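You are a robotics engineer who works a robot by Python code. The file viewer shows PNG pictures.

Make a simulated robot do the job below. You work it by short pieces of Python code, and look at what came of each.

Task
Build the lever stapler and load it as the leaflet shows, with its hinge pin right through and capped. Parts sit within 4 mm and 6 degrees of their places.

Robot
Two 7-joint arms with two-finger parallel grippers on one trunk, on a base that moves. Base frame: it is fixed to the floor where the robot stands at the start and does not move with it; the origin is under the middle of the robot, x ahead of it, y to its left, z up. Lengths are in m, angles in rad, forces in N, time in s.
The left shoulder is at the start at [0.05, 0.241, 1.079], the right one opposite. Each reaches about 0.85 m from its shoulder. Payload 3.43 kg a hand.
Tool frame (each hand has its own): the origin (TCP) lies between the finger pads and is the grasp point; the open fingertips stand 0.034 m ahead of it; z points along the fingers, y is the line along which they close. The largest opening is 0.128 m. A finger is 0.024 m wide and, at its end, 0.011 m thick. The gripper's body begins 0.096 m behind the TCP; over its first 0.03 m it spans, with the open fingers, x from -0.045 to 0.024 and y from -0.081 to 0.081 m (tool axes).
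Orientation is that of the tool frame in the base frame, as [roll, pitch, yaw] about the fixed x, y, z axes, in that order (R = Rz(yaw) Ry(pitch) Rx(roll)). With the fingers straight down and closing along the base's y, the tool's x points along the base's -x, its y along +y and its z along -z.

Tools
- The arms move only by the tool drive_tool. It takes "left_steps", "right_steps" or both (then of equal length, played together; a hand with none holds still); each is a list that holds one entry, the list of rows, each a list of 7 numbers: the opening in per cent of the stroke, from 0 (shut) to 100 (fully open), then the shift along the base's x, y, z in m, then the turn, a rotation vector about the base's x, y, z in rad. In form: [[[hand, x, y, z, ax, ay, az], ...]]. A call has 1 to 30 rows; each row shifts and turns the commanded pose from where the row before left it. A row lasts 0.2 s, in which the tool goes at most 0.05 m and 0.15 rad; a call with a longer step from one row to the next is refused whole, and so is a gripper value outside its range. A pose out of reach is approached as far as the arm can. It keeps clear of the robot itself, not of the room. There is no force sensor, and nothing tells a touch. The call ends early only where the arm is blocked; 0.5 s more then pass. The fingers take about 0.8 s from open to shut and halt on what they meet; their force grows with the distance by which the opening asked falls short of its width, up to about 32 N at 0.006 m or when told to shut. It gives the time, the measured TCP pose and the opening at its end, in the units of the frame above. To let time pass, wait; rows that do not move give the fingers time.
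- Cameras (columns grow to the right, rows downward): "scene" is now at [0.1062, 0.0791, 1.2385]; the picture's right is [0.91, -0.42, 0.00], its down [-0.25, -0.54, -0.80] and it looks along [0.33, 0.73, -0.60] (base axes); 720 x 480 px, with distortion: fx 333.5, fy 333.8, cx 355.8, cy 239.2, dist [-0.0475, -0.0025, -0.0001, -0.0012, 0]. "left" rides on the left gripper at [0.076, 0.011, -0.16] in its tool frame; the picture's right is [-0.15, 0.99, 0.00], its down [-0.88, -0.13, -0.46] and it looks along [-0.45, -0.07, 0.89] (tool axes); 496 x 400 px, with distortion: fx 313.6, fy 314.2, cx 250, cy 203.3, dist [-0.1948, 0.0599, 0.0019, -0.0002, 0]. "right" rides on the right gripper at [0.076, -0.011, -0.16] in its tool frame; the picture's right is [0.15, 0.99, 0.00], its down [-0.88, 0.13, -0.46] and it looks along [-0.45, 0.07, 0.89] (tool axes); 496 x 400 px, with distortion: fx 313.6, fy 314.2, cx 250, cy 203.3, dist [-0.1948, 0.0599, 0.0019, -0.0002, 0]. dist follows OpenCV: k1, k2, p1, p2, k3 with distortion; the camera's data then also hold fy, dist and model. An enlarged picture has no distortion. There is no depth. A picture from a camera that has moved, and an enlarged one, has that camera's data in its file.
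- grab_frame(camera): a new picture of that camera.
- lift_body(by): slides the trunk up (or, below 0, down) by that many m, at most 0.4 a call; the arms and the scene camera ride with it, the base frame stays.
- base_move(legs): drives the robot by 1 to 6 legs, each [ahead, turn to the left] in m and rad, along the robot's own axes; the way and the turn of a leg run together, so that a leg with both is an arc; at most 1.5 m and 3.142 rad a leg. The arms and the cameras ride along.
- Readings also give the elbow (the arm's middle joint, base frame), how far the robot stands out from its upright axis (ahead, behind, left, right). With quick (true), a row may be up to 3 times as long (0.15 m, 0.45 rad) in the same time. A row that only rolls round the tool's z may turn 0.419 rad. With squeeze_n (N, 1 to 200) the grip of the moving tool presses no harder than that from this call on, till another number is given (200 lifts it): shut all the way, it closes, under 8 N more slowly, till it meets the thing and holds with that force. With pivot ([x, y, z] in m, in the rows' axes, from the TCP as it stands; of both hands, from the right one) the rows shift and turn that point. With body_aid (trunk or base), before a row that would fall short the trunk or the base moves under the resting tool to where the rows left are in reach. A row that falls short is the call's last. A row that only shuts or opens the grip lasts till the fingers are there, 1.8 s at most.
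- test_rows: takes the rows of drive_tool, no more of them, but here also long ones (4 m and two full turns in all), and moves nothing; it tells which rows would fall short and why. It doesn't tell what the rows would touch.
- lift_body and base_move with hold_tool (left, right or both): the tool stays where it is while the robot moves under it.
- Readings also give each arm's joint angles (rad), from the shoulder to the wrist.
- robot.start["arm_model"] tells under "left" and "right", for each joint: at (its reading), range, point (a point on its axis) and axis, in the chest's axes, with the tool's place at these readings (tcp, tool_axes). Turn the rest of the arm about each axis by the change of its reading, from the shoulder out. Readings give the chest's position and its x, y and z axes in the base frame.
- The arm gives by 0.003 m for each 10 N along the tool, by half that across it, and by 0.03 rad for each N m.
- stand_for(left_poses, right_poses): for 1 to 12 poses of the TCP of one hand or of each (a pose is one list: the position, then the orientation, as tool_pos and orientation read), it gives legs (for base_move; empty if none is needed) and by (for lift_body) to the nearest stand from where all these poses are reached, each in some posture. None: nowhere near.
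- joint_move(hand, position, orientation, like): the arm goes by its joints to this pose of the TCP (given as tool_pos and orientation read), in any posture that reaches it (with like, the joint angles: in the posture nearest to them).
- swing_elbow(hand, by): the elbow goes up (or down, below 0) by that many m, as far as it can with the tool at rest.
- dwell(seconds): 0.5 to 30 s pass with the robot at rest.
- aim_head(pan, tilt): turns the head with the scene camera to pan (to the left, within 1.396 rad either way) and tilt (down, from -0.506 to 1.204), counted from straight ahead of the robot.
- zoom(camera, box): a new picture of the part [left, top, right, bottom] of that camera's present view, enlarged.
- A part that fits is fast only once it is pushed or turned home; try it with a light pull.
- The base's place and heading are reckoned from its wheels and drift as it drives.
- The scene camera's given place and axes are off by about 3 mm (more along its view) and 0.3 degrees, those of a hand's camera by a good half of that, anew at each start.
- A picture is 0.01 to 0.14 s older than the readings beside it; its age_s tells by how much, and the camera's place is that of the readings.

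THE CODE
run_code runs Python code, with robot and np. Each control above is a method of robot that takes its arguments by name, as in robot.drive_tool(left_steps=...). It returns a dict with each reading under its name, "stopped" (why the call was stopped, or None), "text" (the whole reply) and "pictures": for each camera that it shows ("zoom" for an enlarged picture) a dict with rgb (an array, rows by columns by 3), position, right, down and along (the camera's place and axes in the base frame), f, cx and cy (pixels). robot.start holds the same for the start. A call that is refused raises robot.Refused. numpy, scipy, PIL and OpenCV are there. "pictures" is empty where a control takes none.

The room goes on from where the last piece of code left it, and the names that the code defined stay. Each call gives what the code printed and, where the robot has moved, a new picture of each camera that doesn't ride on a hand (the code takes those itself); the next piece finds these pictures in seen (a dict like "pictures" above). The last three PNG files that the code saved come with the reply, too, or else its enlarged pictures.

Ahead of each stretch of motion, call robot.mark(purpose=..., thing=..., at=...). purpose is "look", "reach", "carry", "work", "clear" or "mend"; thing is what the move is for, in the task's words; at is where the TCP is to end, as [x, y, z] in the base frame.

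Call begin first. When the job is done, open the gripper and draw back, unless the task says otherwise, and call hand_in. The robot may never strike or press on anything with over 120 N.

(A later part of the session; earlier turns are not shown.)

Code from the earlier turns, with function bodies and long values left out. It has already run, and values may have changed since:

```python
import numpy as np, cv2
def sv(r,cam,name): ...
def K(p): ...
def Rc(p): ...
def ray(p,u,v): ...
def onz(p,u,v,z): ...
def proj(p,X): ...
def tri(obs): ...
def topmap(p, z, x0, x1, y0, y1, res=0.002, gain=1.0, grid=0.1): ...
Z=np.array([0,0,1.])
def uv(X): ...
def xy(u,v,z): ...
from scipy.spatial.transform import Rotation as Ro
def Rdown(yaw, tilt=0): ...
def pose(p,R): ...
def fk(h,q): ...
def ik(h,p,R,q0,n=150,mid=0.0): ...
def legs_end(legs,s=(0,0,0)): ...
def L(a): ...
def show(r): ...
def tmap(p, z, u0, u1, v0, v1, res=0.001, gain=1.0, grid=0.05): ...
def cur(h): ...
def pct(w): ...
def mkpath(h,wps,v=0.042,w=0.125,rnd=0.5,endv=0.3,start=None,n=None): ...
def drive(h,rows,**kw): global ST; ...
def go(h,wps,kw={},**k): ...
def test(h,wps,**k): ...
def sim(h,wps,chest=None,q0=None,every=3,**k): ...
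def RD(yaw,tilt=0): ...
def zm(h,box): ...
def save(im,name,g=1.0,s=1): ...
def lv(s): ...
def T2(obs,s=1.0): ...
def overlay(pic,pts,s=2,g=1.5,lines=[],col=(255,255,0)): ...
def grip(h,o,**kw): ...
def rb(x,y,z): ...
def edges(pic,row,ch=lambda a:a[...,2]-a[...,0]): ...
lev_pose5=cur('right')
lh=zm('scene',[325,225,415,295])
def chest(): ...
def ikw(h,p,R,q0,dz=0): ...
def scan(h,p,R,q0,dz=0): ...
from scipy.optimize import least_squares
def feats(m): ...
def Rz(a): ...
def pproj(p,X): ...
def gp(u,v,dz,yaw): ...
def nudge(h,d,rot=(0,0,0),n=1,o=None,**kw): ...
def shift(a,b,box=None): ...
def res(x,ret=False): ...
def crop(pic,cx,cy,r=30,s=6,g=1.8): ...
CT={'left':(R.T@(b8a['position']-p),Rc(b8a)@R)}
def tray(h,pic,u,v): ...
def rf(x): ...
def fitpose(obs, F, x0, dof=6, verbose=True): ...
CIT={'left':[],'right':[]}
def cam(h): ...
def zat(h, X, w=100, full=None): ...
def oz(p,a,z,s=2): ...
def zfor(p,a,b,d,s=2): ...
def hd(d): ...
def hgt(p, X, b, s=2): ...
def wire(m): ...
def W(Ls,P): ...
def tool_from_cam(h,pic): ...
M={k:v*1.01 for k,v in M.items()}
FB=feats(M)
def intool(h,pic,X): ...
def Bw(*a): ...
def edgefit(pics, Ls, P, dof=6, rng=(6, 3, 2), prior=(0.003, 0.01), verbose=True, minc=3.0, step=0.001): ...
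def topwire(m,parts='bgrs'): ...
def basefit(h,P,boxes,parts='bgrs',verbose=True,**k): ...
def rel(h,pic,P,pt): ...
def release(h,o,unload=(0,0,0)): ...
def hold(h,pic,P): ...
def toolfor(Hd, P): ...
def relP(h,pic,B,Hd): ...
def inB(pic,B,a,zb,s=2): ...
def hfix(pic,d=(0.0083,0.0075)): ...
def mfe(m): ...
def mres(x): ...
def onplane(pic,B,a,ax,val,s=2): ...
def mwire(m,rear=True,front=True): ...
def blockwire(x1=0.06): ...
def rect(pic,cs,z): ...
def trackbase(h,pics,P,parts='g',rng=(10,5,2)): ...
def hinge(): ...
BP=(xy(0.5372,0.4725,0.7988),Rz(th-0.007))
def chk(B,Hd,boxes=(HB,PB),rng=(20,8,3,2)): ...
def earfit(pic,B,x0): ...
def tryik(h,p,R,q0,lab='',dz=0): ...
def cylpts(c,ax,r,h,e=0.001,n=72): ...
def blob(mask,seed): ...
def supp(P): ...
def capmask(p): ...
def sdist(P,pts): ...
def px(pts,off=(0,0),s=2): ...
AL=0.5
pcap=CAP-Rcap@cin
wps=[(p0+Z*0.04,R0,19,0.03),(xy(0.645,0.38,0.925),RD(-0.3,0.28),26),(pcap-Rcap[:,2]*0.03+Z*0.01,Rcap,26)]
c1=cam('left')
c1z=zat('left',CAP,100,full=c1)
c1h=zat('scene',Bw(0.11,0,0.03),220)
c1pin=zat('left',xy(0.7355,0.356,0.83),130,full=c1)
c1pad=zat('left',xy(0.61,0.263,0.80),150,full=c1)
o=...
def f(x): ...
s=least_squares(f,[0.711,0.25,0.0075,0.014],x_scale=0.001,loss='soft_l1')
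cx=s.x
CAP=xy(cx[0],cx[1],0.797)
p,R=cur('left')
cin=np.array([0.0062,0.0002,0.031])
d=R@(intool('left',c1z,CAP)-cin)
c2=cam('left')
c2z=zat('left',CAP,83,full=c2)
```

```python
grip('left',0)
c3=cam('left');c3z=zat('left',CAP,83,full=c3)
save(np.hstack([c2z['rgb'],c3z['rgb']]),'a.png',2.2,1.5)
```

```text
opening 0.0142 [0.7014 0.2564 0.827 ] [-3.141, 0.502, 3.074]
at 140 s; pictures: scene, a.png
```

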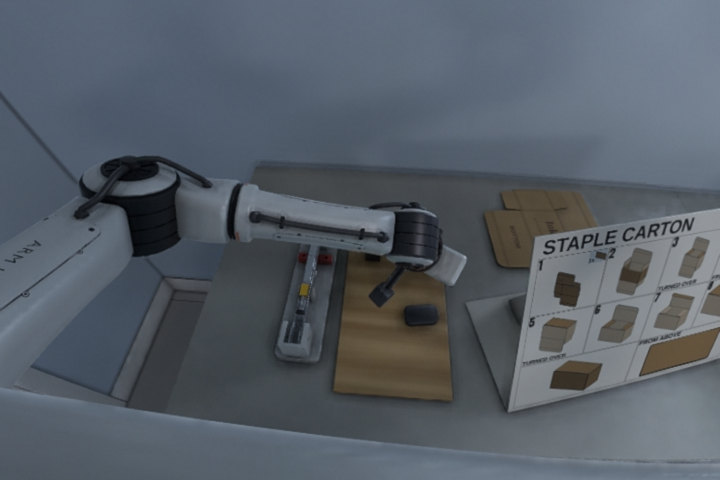

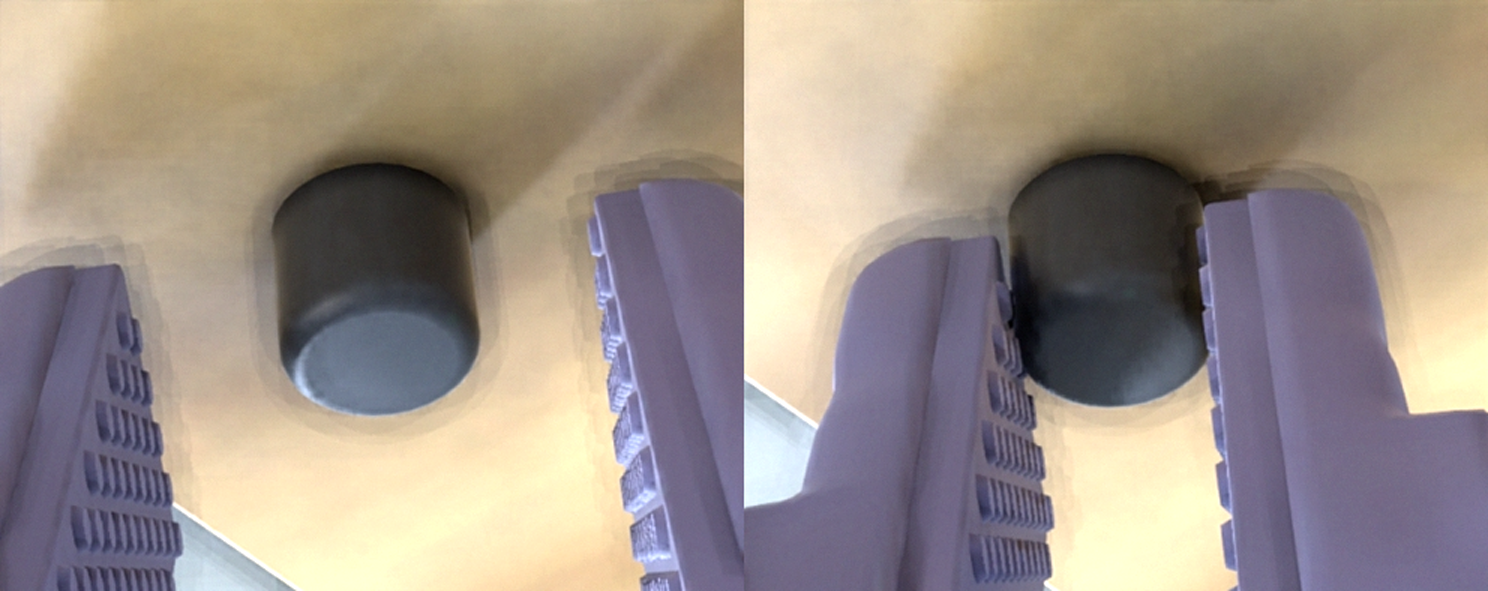

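```python
o=px([(1010,215),(1112,154),(1112,406),(1040,177),(1185,180),(1045,388),(1180,388),(1009,250)],(-744,0),1.5)
def f(x): return np.r_[sdist(pproj(c3z,cylpts(xy(x[0],x[1],0.790),Z,x[2],x[3]).reshape(-1,3)),o),(x[2]-0.0075)/0.0002]
s=least_squares(f,[0.711,0.25,0.0075,0.013],x_scale=0.001,loss='soft_l1');print(np.round(s.x,4),np.abs(s.fun).max());cx=s.x
capH=(intool('left',c3z,xy(cx[0],cx[1],0.790)),tool_from_cam('left',c3z)[1].T@-Z);print(capH)
p0,R0=cur('left')
Rw=RD(np.pi/2,-(np.pi/2-AL));pw=xy(0.595,0.62,0.86)
wps=[(p0+Z*0.05,R0,0,0.03),(xy(0.65,0.41,0.95),RD(0.45,0.0)),(xy(0.61,0.57,0.925),RD(1.3,-0.75)),(pw,Rw)]
q=sim('left',wps);test('left',wps)
```

```text
[0.7106 0.2518 0.0075 0.0127] 0.48655685591418774
(array([0.00986629, 0.00048911, 0.03690671]), array([0.48316573, 0.00064998, 0.87548137]))
3 tcp [0.7  0.27 0.88] elb [0.57 0.61 1.14] wr [0.6  0.32 1.1 ] [ 1.31  0.16 -1.67  1.65  0.89 -1.25  1.22] e0.000
6 tcp [0.68 0.33 0.91] elb [0.57 0.64 1.15] wr [0.62 0.34 1.14] [ 1.33  0.25 -1.56  1.72  1.07 -1.45  1.44] e0.000
9 tcp [0.66 0.38 0.94] elb [0.56 0.67 1.15] wr [0.64 0.38 1.17] [ 1.34  0.36 -1.46  1.75  1.27 -1.61  1.65] e0.000
12 tcp [0.64 0.43 0.95] elb [0.54 0.73 1.15] wr [0.66 0.46 1.18] [ 1.29  0.55 -1.35  1.79  1.45 -1.63  1.79] e0.000
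15 tcp [0.63 0.49 0.94] elb [0.48 0.8  1.13] wr [0.67 0.56 1.16] [ 1.16  0.81 -1.23  1.82  1.64 -1.51  1.81] e0.000
18 tcp [0.62 0.54 0.93] elb [0.42 0.84 1.13] wr [0.66 0.67 1.12] [ 0.99  1.05 -1.13  1.78  1.88 -1.37  1.75] e0.000
21 tcp [0.6  0.59 0.9 ] elb [0.36 0.87 1.14] wr [0.63 0.77 1.05] [ 0.74  1.23 -1.08  1.67  2.2  -1.19  1.51] e0.000
24 tcp [0.6  0.62 0.86] elb [0.34 0.87 1.12] wr [0.6  0.83 0.97] [ 0.52  1.25 -1.06  1.51  2.51 -1.13  1.21] e0.000
24 every row is in reach
at 140 s; pictures: scene
```

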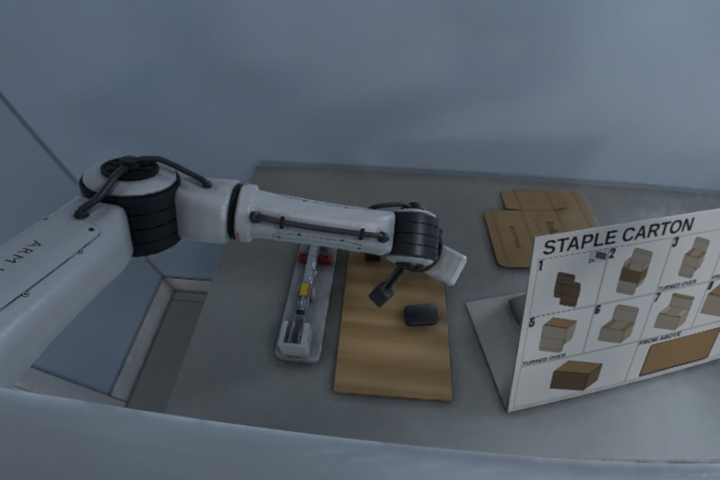

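```python
robot.mark(purpose='carry',thing='cap',at=L(pw))
go('left',wps,rnd=0.5)
w1=cam('left');w1h=zat('left',Bw(0.0,0,0.03),110,full=w1);w1n=zat('left',Bw(0.21,0,0.03),110,full=w1)
save(overlay(w1,[],2,1.6,W(topwire(M),BP)),'a.png');save(np.hstack([w1h['rgb'][:394],w1n['rgb'][:394]]),'b.png',1.6,1.5)
```

```text
left rows 24 err mm [ 0.7 -1.6 -0.2] rot [ 0.003  0.002 -0.005] at [0.5957 0.6184 0.8598] open 0.0142 q [0.511, 1.236, -1.038, 1.503, 2.487, -1.131, 1.218] elb [0.3401 0.871  1.1255]
at 145 s; pictures: scene, a.png, b.png
```

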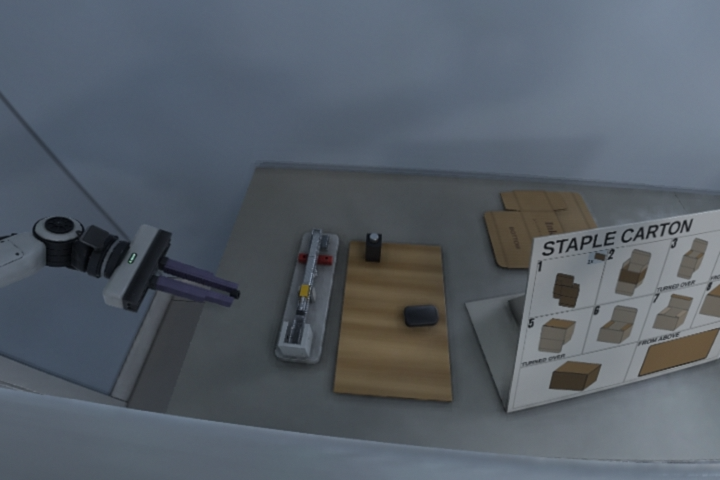

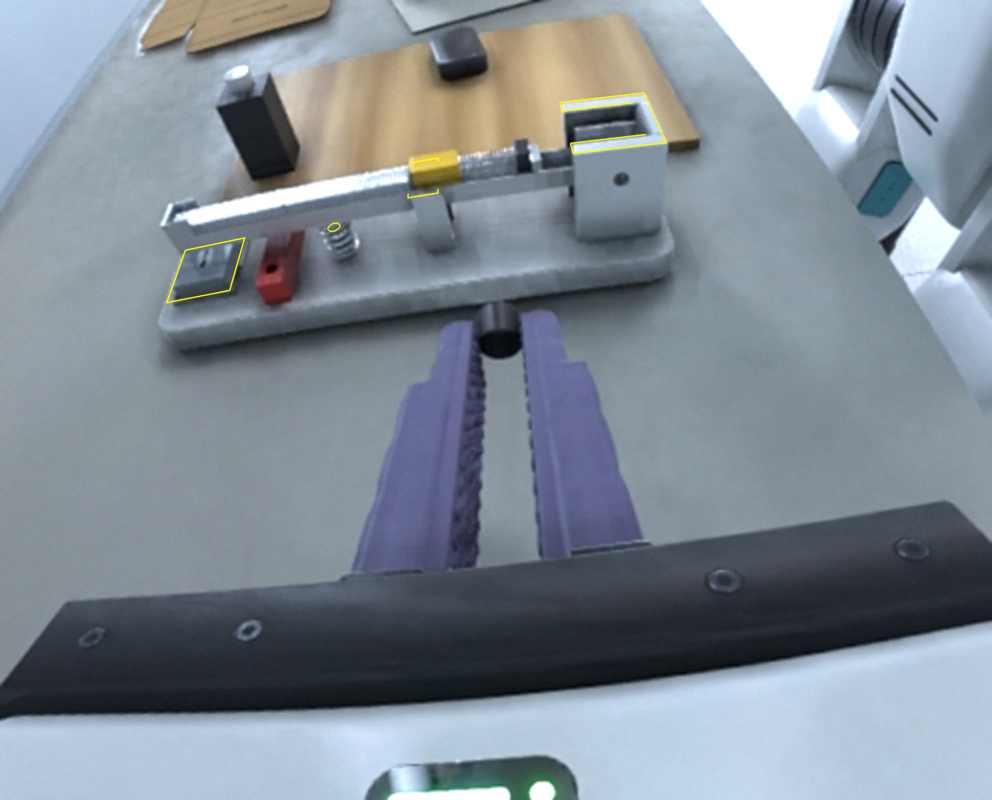

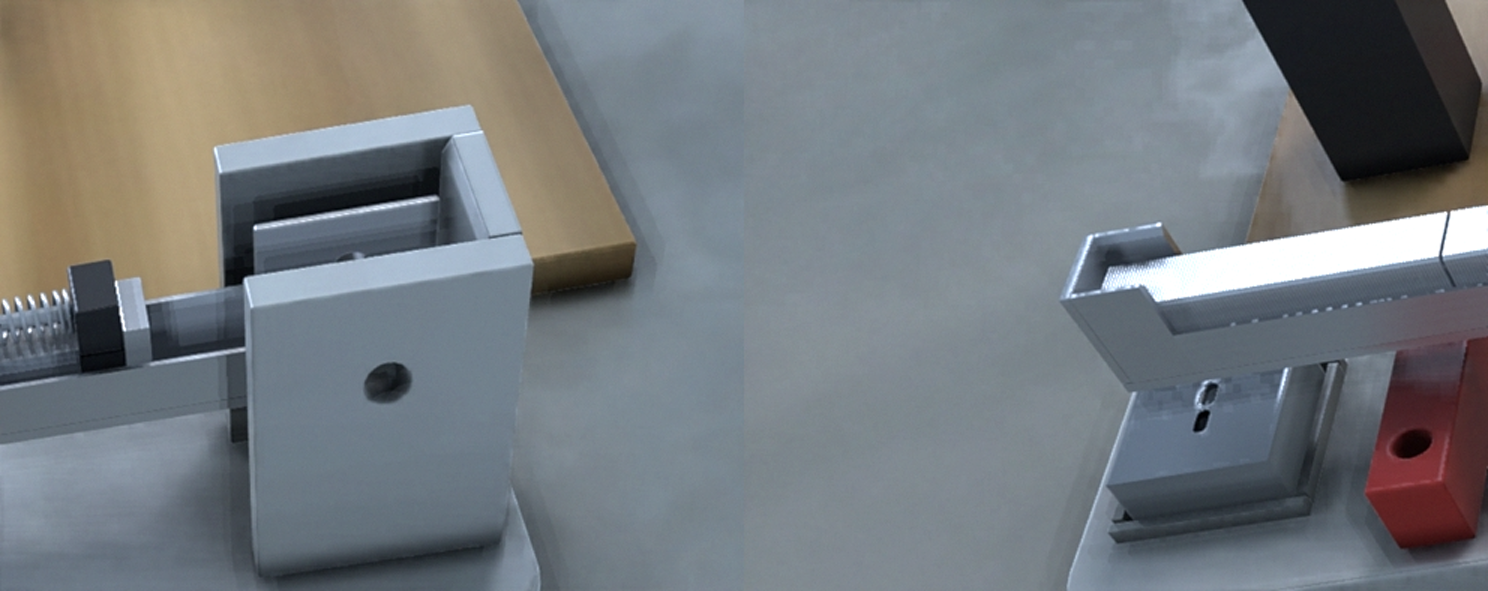

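```python
save(np.hstack([crop(lh,290,340,90,4,1.5),crop(lh,430,300,90,4,1.5)]),'a.png')
print(lev_pose5)
rr=cam('right');save(rr['rgb'],'b.png',1.3,2)
```

```text
(array([0.6392, 0.172 , 1.1999]), array([[-0.9036425 , -0.42828444, -0.00163283],
       [-0.42828288,  0.90364389, -0.00122466],
       [ 0.002     , -0.00040735, -0.99999792]]))
at 145 s; pictures: a.png, b.png
```

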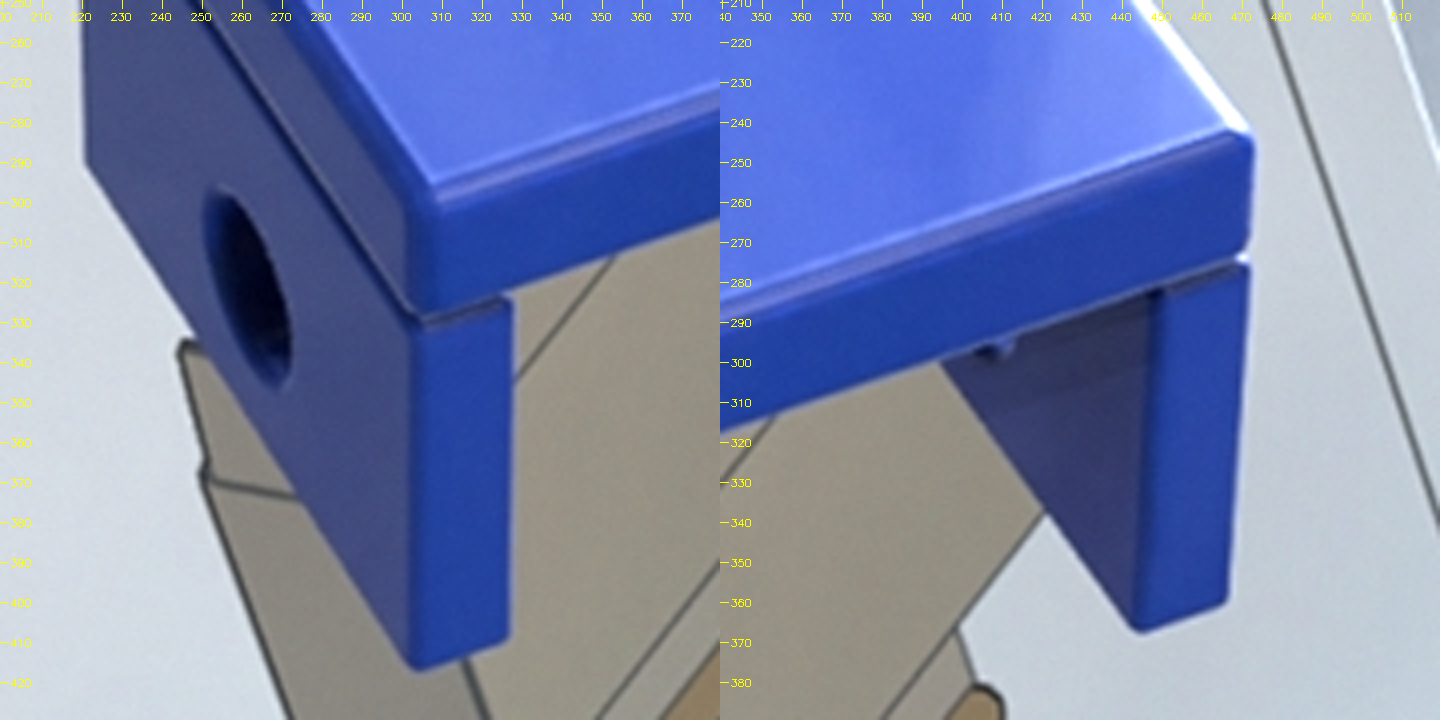

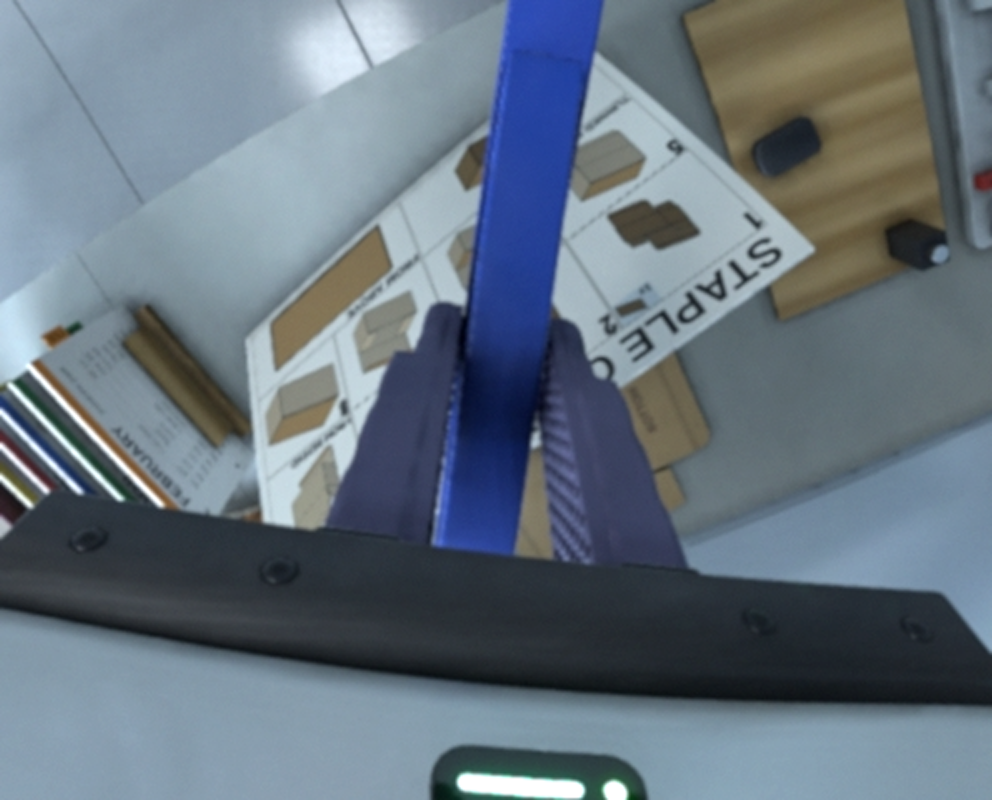

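```python
def LF(g):
    w=0.013;xr,xf,zt,zp,zb,wi,xa,wa=g
    return dict(TRL=(-xr,w,zt),TRR=(-xr,-w,zt),PRL=(-xr,w,zp),PRR=(-xr,-w,zp),EBL=(-xr,w,-zb),EBLi=(-xr,wi,-zb),ETLi=(-xr,wi,zp),EFTL=(xf,w,zp),EFBL=(xf,w,-zb),HL=(0,w,0),
                ETRi=(-xr,-wi,zp),EBRi=(-xr,-wi,-zb),EBR=(-xr,-w,-zb),AL=(xa,wa,zt),AR=(xa,-wa,zt))
ob=dict(TRL=(305,298),TRR=(473.5,243),PRL=(303.5,330),PRR=(472,273.5),EBL=(303,418),EBLi=(327.5,410),ETLi=(328,322.5),EFTL=(219.5,207),EFBL=(221,290),HL=(261.5,321.5),ETRi=(447,282),EBRi=(443.5,368.5),EBR=(466.5,360),AL=(208,117),AR=(325,82))
pt,Rt=lev_pose5
Rl0=Rt@np.diag([-1,1,-1.]);t0=pt+Rt@[0.117,0,0.045]
hl=hfix(lh)
def f(x):
    F=LF(x[6:]);R=Ro.from_rotvec(x[3:6]).as_matrix()@Rl0
    return np.concatenate([pproj(hl,R@np.array(F[k])+t0+x[:3])[0]-v for k,v in ob.items()])
s=least_squares(f,[0,0,0,0,0,0,0.013,0.015,0.015,0.01,0.008,0.009,0.027,0.0095],x_scale=0.001,loss='soft_l1')
print(np.round(s.x*1000,2),np.abs(s.fun).max());LG=s.x[6:]
Rl=Ro.from_rotvec(s.x[3:6]).as_matrix()@Rl0;tl=t0+s.x[:3]
print('in tool',Rt.T@(tl-pt),Ro.from_matrix(Rl0.T@Rl).as_rotvec())
CT['right']=(np.mean([c[0] for c in CIT['right']],0),Ro.from_matrix(np.array([c[1] for c in CIT['right']])).mean().as_matrix());print(CT['right'],len(CIT['right']),np.std([c[0] for c in CIT['right']],0))
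```

```text
[ 8.58  0.19 -9.36 -2.79 -0.83 -4.45 13.92 14.26 17.04 10.88  6.43  9.25 26.12  9.53] 2.521007783237792
in tool [ 0.10914742 -0.00350144  0.0543446 ] [-0.00286927  0.00044333 -0.00445125]
(array([ 0.07628222, -0.01157514, -0.16159146]), array([[ 0.14684639,  0.98915909, -0.00065527],
       [-0.88080513,  0.1304591 , -0.45515135],
       [-0.45013161,  0.0674145 ,  0.89041385]])) 2 [0.00000691 0.00004952 0.00000001]
at 145 s; pictures: none, as the robot has not moved
```

```python
rz=zm('right',[200,0,330,104]);rz2=zm('right',[170,90,330,219]);rz3=zm('right',[170,180,300,285])
save(rz['rgb'],'a.png',1.5,2);save(np.hstack([rz2['rgb'][:394],rz3['rgb'][:394]]),'b.png',1.5,1.5)
def tray(h,pic,a,s=2):
    p,R=tool_from_cam(h,pic);return R.T@(pic['position']-p),R.T@ray(pic,(a[0]+.5)/s-.5,(a[1]+.5)/s-.5)
for zt in (0.028,0.030,0.033,0.036):
    P=[]
    for a in [(437,218),(666,259)]:
        o,d=tray('right',rz,a);P.append(o+d*(zt-o[2])/d[2])
    print(zt,np.round(np.array(P)*1000,2).tolist(),np.linalg.norm(P[0]-P[1]))
```

```text
0.028 [[90.93, -9.67, 28.0], [90.85, 9.37, 28.0]] 0.01903933648748919
0.03 [[91.09, -9.65, 30.0], [91.0, 9.59, 30.0]] 0.01924016461457955
0.033 [[91.32, -9.62, 33.0], [91.23, 9.92, 33.0]] 0.019541406805215097
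0.036 [[91.55, -9.59, 36.0], [91.46, 10.26, 36.0]] 0.01984264899585064
at 145 s; pictures: a.png, b.png
```

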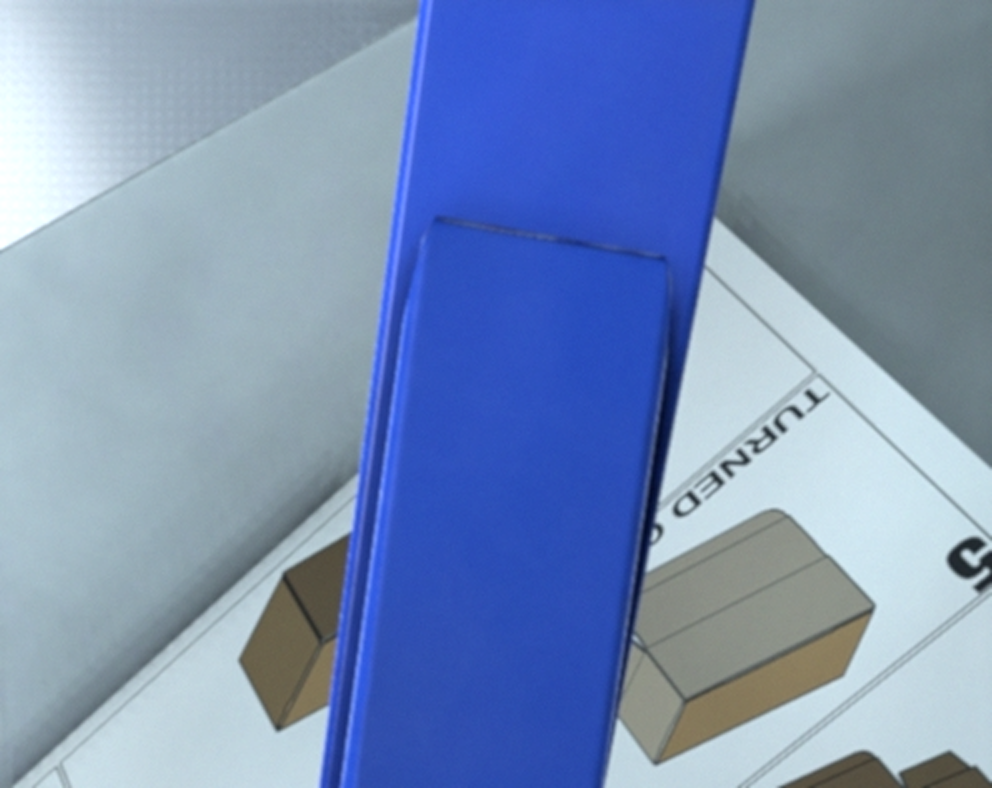

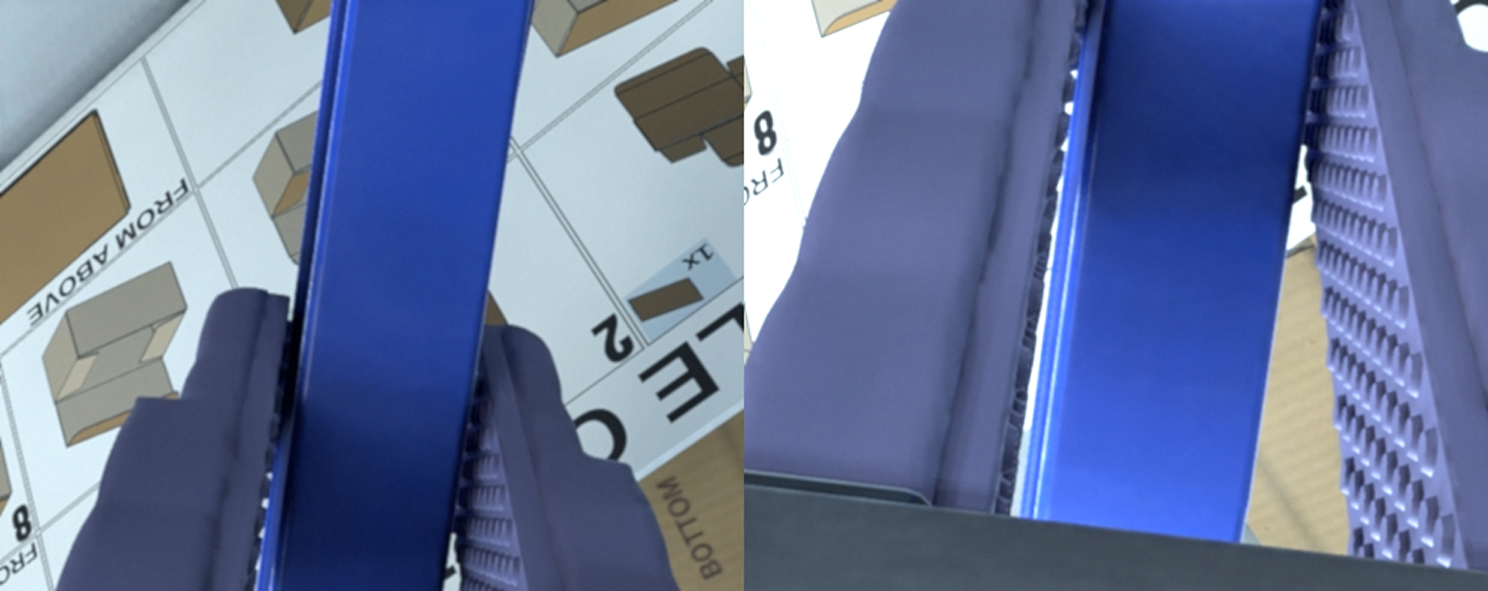

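```python
levH=(np.array([0.117,0,0.046]),np.diag([-1,1,-1.]))
ph,Rh=toolfor(levH,(Bw(0.002,0,0.0338+0.035),BP[1]));print(uv(ph))
wps=[(xy(0.61,0.26,1.165),RD(-0.2)),(xy(0.652,0.44,1.02),Rh),(ph,Rh,0,0.035)]
q=sim('right',wps,rnd=0.8,every=2);test('right',wps,rnd=0.8)
test('right',wps+[(ph-Z*0.035,Rh)],rnd=0.8)
```

```text
[0.6562 0.4717 0.9136]
2 tcp [0.56 0.07 1.19] elb [ 0.38 -0.16  1.35] wr [0.56 0.07 1.43] [ 2.42  1.04 -1.87  2.   -1.    1.8  -1.7 ] e0.000
4 tcp [0.58 0.15 1.18] elb [ 0.43 -0.11  1.38] wr [0.58 0.15 1.42] [ 2.34  0.8  -1.84  1.96 -0.97  1.66 -1.68] e0.000
6 tcp [0.6  0.23 1.17] elb [ 0.48 -0.05  1.39] wr [0.6  0.23 1.4 ] [ 2.27  0.56 -1.81  1.84 -0.97  1.57 -1.69] e0.000
8 tcp [0.62 0.3  1.14] elb [0.51 0.01 1.39] wr [0.62 0.3  1.37] [ 2.18  0.35 -1.81  1.72 -1.01  1.48 -1.71] e0.000
10 tcp [0.63 0.36 1.09] elb [0.54 0.07 1.36] wr [0.63 0.36 1.32] [ 2.07  0.15 -1.84  1.59 -1.07  1.4  -1.73] e0.000
12 tcp [0.65 0.42 1.04] elb [0.56 0.14 1.33] wr [0.65 0.42 1.27] [ 1.95 -0.05 -1.87  1.39 -1.13  1.35 -1.79] e0.000
14 tcp [0.65 0.45 0.98] elb [0.56 0.18 1.29] wr [0.65 0.45 1.21] [ 1.83 -0.19 -1.94  1.23 -1.18  1.28 -1.83] e0.000
16 tcp [0.66 0.47 0.92] elb [0.56 0.2  1.26] wr [0.66 0.47 1.16] [ 1.72 -0.27 -2.    1.13 -1.23  1.22 -1.84] e0.000
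17 tcp [0.66 0.47 0.91] elb [0.56 0.2  1.25] wr [0.66 0.47 1.15] [ 1.69 -0.28 -2.01  1.1  -1.23  1.21 -1.85] e0.000
17 every row is in reach
18 every row is in reach
at 145 s; pictures: scene
```

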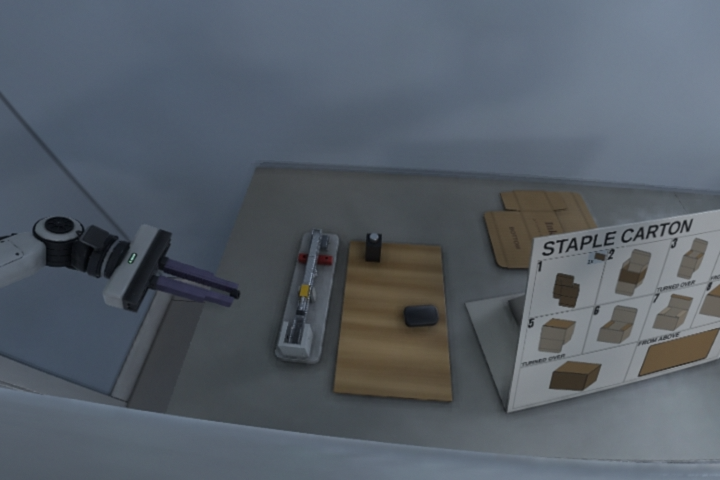

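```python
e0h=hinge();e0n=zat('scene',Bw(0.21,0,0.035),55)
robot.mark(purpose='carry',thing='blue lever',at=L(ph-Z*0.035))
go('right',wps,rnd=0.8)
e1=cam('left');e1r=zat('left',Bw(0.01,0,0.052),110,full=e1);e1f=zat('left',Bw(0.205,0,0.062),130,full=e1);e1h=zat('scene',Bw(0.0,0,0.05),60)
r_=cam('right')
save(np.hstack([e1['rgb'],r_['rgb']]),'a.png',1.5,1.5);save(np.hstack([e1r['rgb'][:394],e1f['rgb'][:394]]),'b.png',1.6,1.5);save(np.hstack([e0h['rgb'][:478],e1h['rgb'][:478]]),'c.png',1.6,1)
```

```text
right rows 17 err mm [-2.1 -1.1  0.3] rot [ 0.003 -0.003  0.001] at [0.6541 0.4706 0.9139] open 0.0254 q [1.693, -0.269, -1.99, 1.122, -1.257, 1.22, -1.833] elb [0.5617 0.2023 1.2492]
at 149 s; pictures: scene, a.png, b.png, c.png
```

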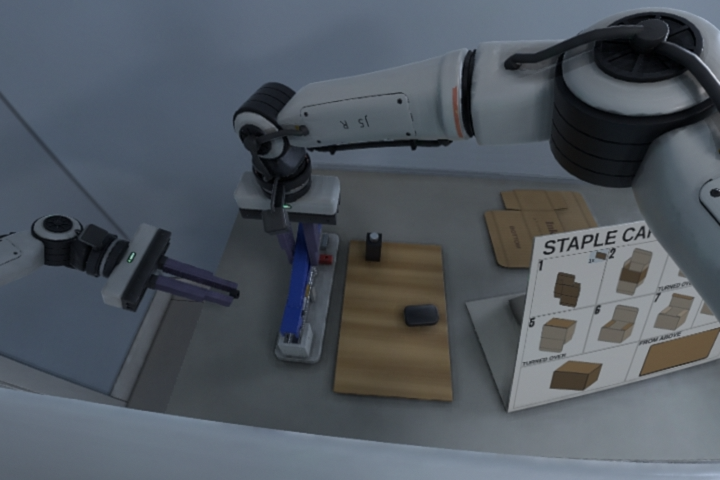

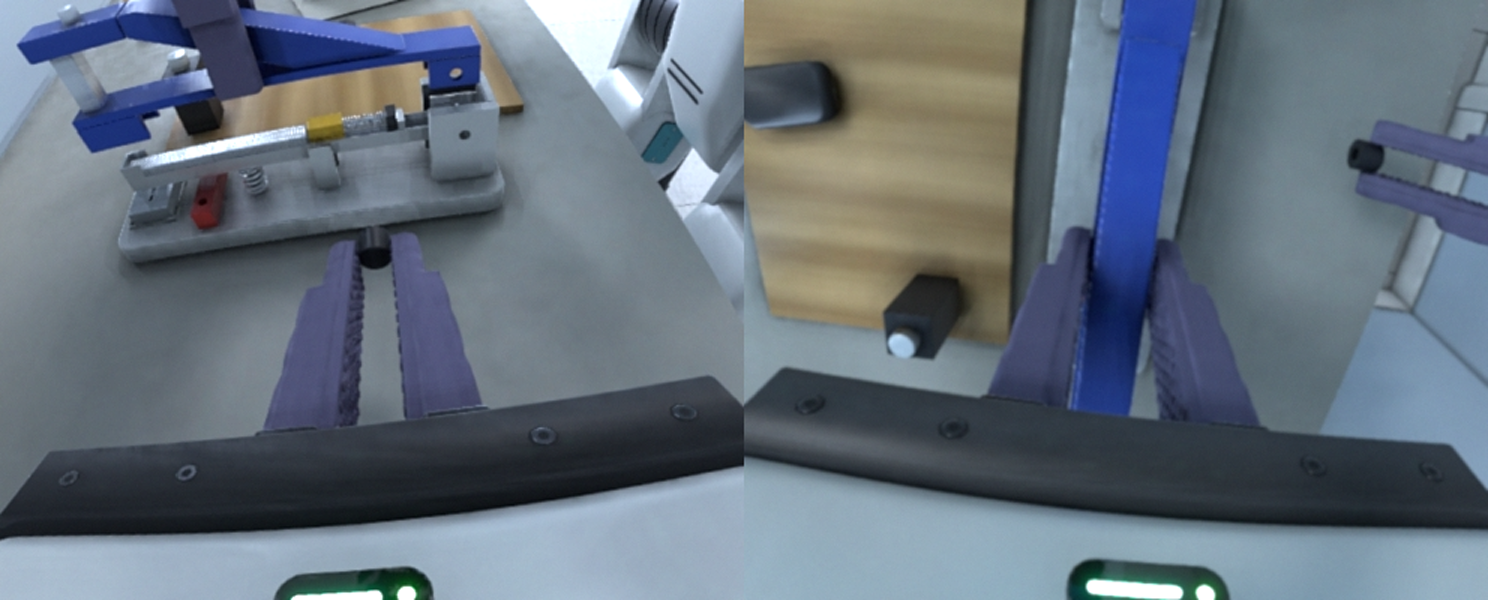

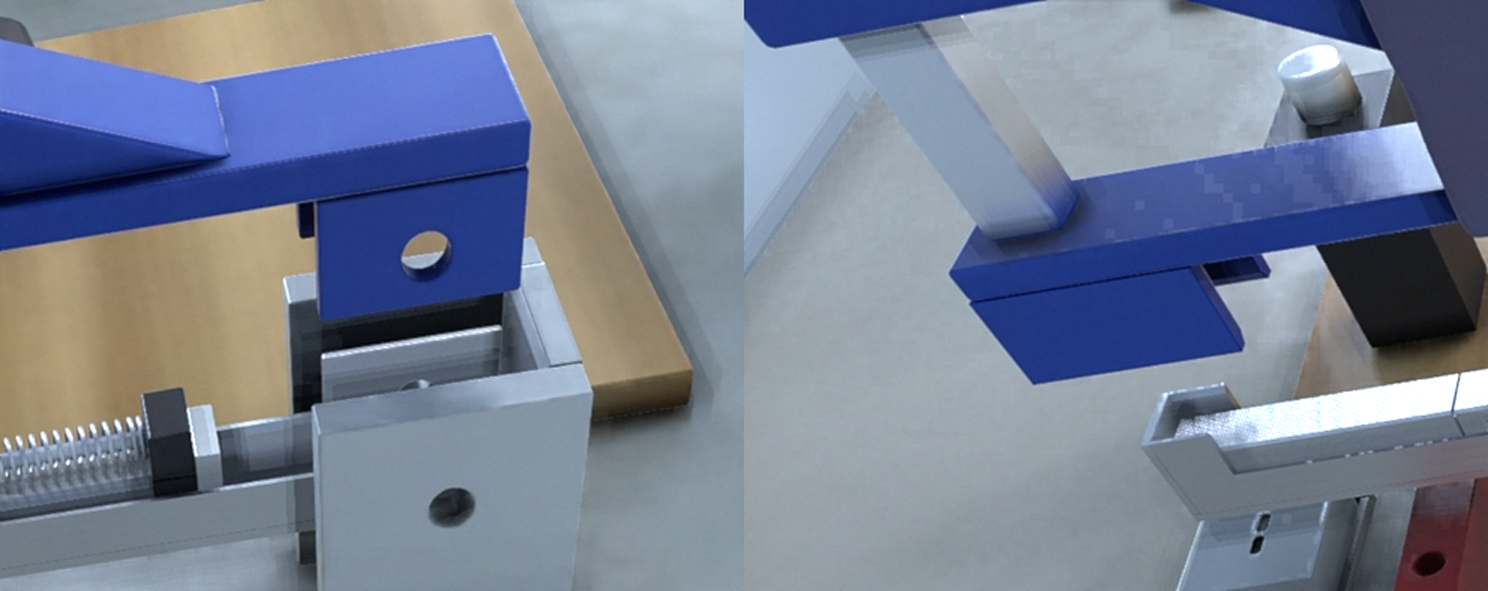

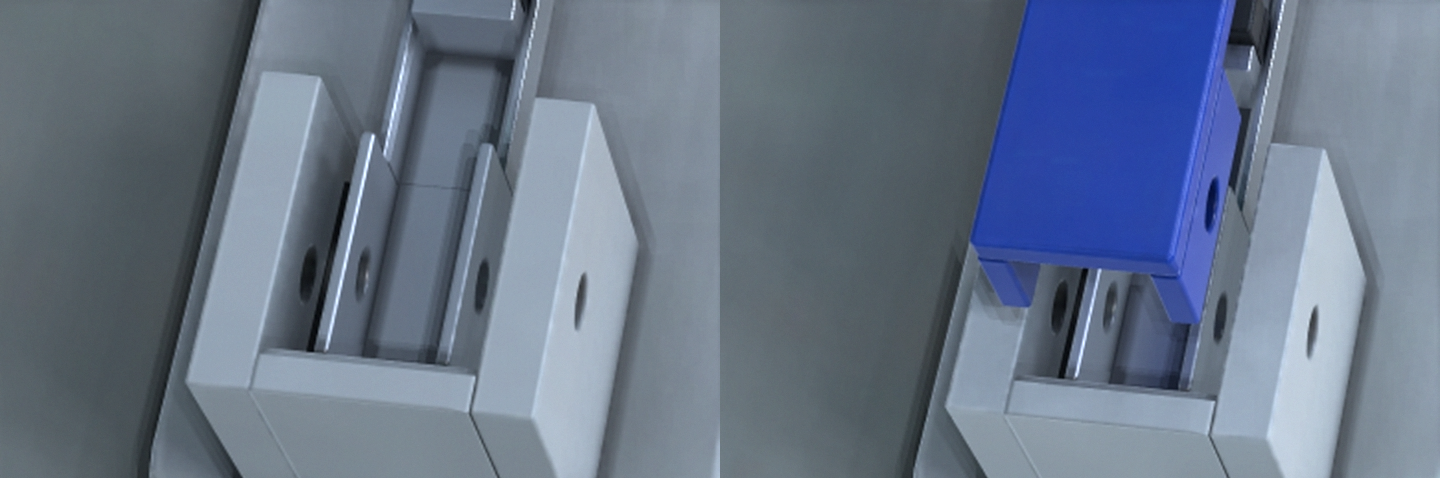

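```python
def circ(c,r,ax='y',n=17):
    t=np.linspace(0,2*np.pi,n)
    return [(c[0]+r*np.cos(a),c[1],c[2]+r*np.sin(a)) for a in t] if ax=='y' else [(c[0]+r*np.cos(a),c[1]+r*np.sin(a),c[2]) for a in t]
def sidewire(sg):
    g=type('o',(),M)
    return [[(g.xb,sg*g.wb,g.hb),(g.xb,sg*g.wb,0.002)],[(-g.xa,sg*g.wb,g.hb),(-g.xa,sg*g.wb,0.002)],circ((0,sg*g.wb,g.hz),0.0033,n=13)]
e1b=zat('left',Bw(0.0,0.01,0.025),90,full=e1);e1g=zat('left',Bw(0.088,0.01,0.025),83,full=e1);e1a=zat('left',Bw(0.21,0.01,0.02),90,full=e1)
g=type('o',(),M)
rimL=[[(g.r0,g.rw,g.hr),(g.r1,g.rw,g.hr)],[(g.r0,g.rw,g.hr),(g.r0,0,g.hr)]]
guideL=[[(g.g0,g.go,g.hg),(g.g1,g.go,g.hg)],[(g.g0,g.go,g.hg),(g.g0,g.go,0.002)],[(g.g1,g.go,g.hg),(g.g1,g.go,0.002)]]
LW=topwire(M,'b')+sidewire(1)+guideL+rimL
BL=edgefit([e1b],topwire(M,'b')+sidewire(1),BP,dof=3,rng=(14,8,4))
BL=edgefit([e1b,e1g,e1a],LW,BL,dof=6,rng=(12,6,3,2),prior=(0.003,0.004))
save(np.hstack([overlay(p,[],1,1.6,W(LW,BL))[:394] for p in (e1b,e1g,e1a)]),'a.png')
```

```text
edgefit n 185 med 0.46 shift mm [1.1 5.8 2.2] pose [0.5383 0.4783 0.801 ] rpy [ 0.     0.    -0.007]
edgefit n 218 med 0.26 shift mm [-0.1 -0.5 -0.2] pose [0.5381 0.478  0.8008] rpy [-0.0004  0.0005 -0.0125]
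at 149 s; pictures: a.png
```

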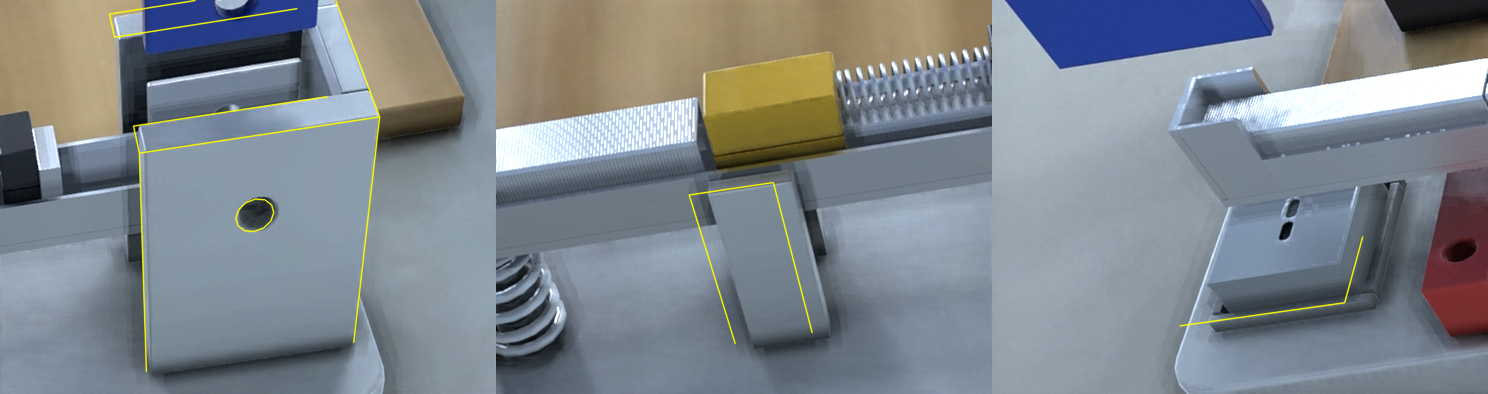

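```python
FS=dict(TFL=(g.xb,g.wb,g.hb),TRL=(-g.xa,g.wb,g.hb),BFL=(g.xb,g.wb,0),BRL=(-g.xa,g.wb,0),HLo=(0,g.wb,g.hz),TFR=(g.xb,-g.wb,g.hb),IFL=(g.xb,g.wi,g.hb),
 G1=(g.g1,g.go,g.hg),G0=(g.g0,g.go,g.hg),G1b=(g.g1,g.go,0),G0b=(g.g0,g.go,0),R1=(g.r1,g.rw,g.hr),R0=(g.r0,g.rw,g.hr),R0R=(g.r0,-g.rw,g.hr))
obsL=[(e1b,1,dict(TFL=(141,152),TRL=(379,118),BFL=(150,373),BRL=(354,343),HLo=(257,214),TFR=(114,18),IFL=(136,128))),(e1g,1,dict(G1=(215,193),G0=(296,182),G1b=(256,349),G0b=(333,338))),(e1a,1,dict(R1=(219,322),R0=(384,297),R0R=(413,182)))]
BL=fitpose(obsL,FS,BP)
for p,s_,ob in obsL: print({k:np.round(pproj(p,BL[1]@np.array(FS[k])+BL[0])[0]-v,1).tolist() for k,v in ob.items()})
save(np.hstack([overlay(p,[],1,1.6,W(LW,BL))[:394] for p in (e1b,e1g,e1a)]),'a.png')
```

```text
pose [0.5361 0.4712 0.7957] rpy [ 0.0065  0.0059 -0.011 ] rms 2.07 max 6.3
{'TFL': [3.0, 1.0], 'TRL': [-2.4, -1.5], 'BFL': [2.0, 1.3], 'BRL': [-1.4, 2.1], 'HLo': [-0.8, -1.0], 'TFR': [0.2, 1.4], 'IFL': [2.2, -1.0]}
{'G1': [-2.4, 1.1], 'G0': [-1.8, -0.4], 'G1b': [3.2, -1.2], 'G0b': [0.6, -1.1]}
{'R1': [1.4, 0.4], 'R0': [-3.4, 2.0], 'R0R': [-0.0, -6.3]}
at 149 s; pictures: a.png
```

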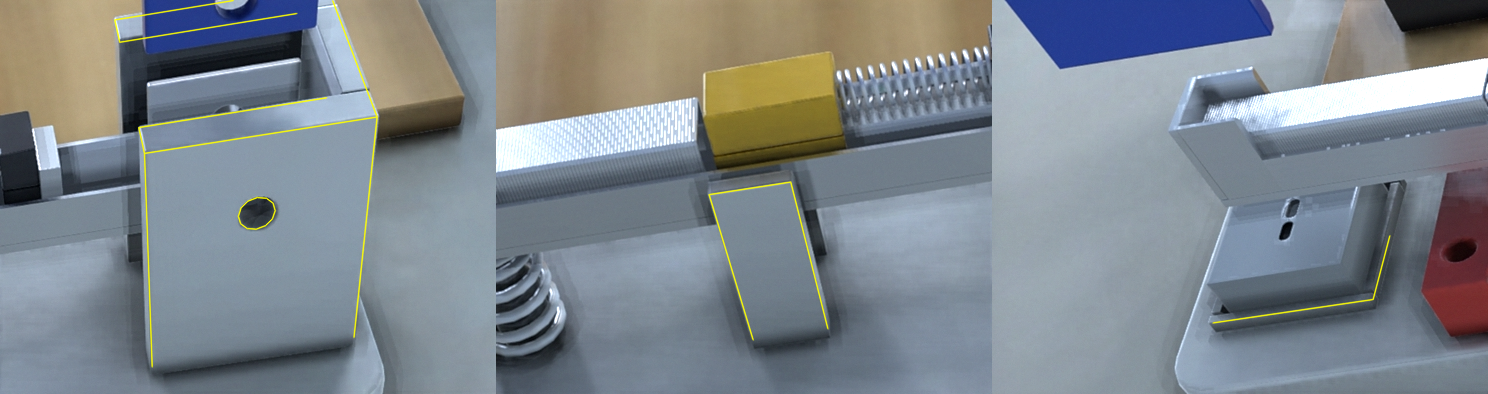

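```python
e1hw=zat('scene',Bw(0.085,0,0.035),200);e1hm=zat('scene',Bw(0.09,0,0.04),90)
ra1=zm('right',[200,0,340,112]);ra2=zm('right',[180,90,330,211])
save(e1hw['rgb'],'a.png',1.6,2);save(np.hstack([ra1['rgb'][:394],ra2['rgb'][:394]]),'b.png',1.5,1.5);save(e1h['rgb'],'c.png',1.6,2)
print(FB)
```

```text
{'TRL': (np.float64(-0.019985723213213437), np.float64(0.0214239442177025), np.float64(0.04935172545732359)), 'TFL': (np.float64(0.019739540354728885), np.float64(0.0214239442177025), np.float64(0.04935172545732359)), 'TRR': (np.float64(-0.019985723213213437), np.float64(-0.0214239442177025), np.float64(0.04935172545732359)), 'TFR': (np.float64(0.019739540354728885), np.float64(-0.0214239442177025), np.float64(0.04935172545732359)), 'IFL': (np.float64(0.019739540354728885), np.float64(0.01369555812691406), np.float64(0.04935172545732359)), 'IFR': (np.float64(0.019739540354728885), np.float64(-0.01369555812691406), np.float64(0.04935172545732359)), 'BFR': (np.float64(0.019739540354728885), np.float64(-0.0214239442177025), 0), 'BRR': (np.float64(-0.019985723213213437), np.float64(-0.0214239442177025), 0), 'BFL': (np.float64(0.019739540354728885), np.float64(0.0214239442177025), 0), 'BRL': (np.float64(-0.019985723213213437), np.float64(0.0214239442177025), 0), 'HRo': (0, np.float64(-0.0214239442177025), np.float64(0.03383151145431545)), 'HLi': (0, np.float64(0.01369555812691406), np.float64(0.03383151145431545)), 'HLo': (0, np.float64(0.0214239442177025), np.float64(0.03383151145431545)), 'HRi': (0, np.float64(-0.01369555812691406), np.float64(0.03383151145431545)), 'GL0': (np.float64(0.08032755195609903), np.float64(0.013979289390393194), np.float64(0.03369117333050214)), 'GL1': (np.float64(0.09413168209119911), np.float64(0.013979289390393194), np.float64(0.03369117333050214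)), 'GR0': (np.float64(0.08032755195609903), np.float64(-0.013979289390393194), np.float64(0.03369117333050214)), 'GR1': (np.float64(0.09413168209119911), np.float64(-0.013979289390393194), np.float64(0.03369117333050214)), 'GRb0': (np.float64(0.08032755195609903), np.float64(-0.013979289390393194), 0), 'GRb1': (np.float64(0.09413168209119911), np.float64(-0.013979289390393194), 0), 'GLb0': (np.float64(0.08032755195609903), np.float64(0.00898764933541098), 0), 'GLb1': (np.float64(0.09413168209119911), np.float64(0.00898764933541098), 0), 'SP': (np.float64(0.1372822311549394), 0, np.float64(0.013815314583614879)), 'PL': (np.float64(0.16938742131340026), np.float64(0.021995398576936224), np.float64(0.008811539917679573)), 'PR': (np.float64(0.16938742131340026), np.float64(-0.021995398576936224), np.float64(0.008811539917679573)), 'R0L': (np.float64(0.19517930173830614), np.float64(0.020271683308584386), np.float64(0.0025841742634451314)), 'R1L': (np.float64(0.23207824711400543), np.float64(0.020271683308584386), np.float64(0.0025841742634451314)), 'R0R': (np.float64(0.19517930173830614), np.float64(-0.020271683308584386), np.float64(0.0025841742634451314)), 'R1R': (np.float64(0.23207824711400543), np.float64(-0.020271683308584386), np.float64(0.0025841742634451314)), 'LedL': (np.float64(0.014565561071527653), np.float64(0.01369555812691406), np.float64(0.025469338401233253)), 'SPf': (np.float64(0.1322822311549394), 0, 0)}
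at 149 s; pictures: a.png, b.png, c.png
```

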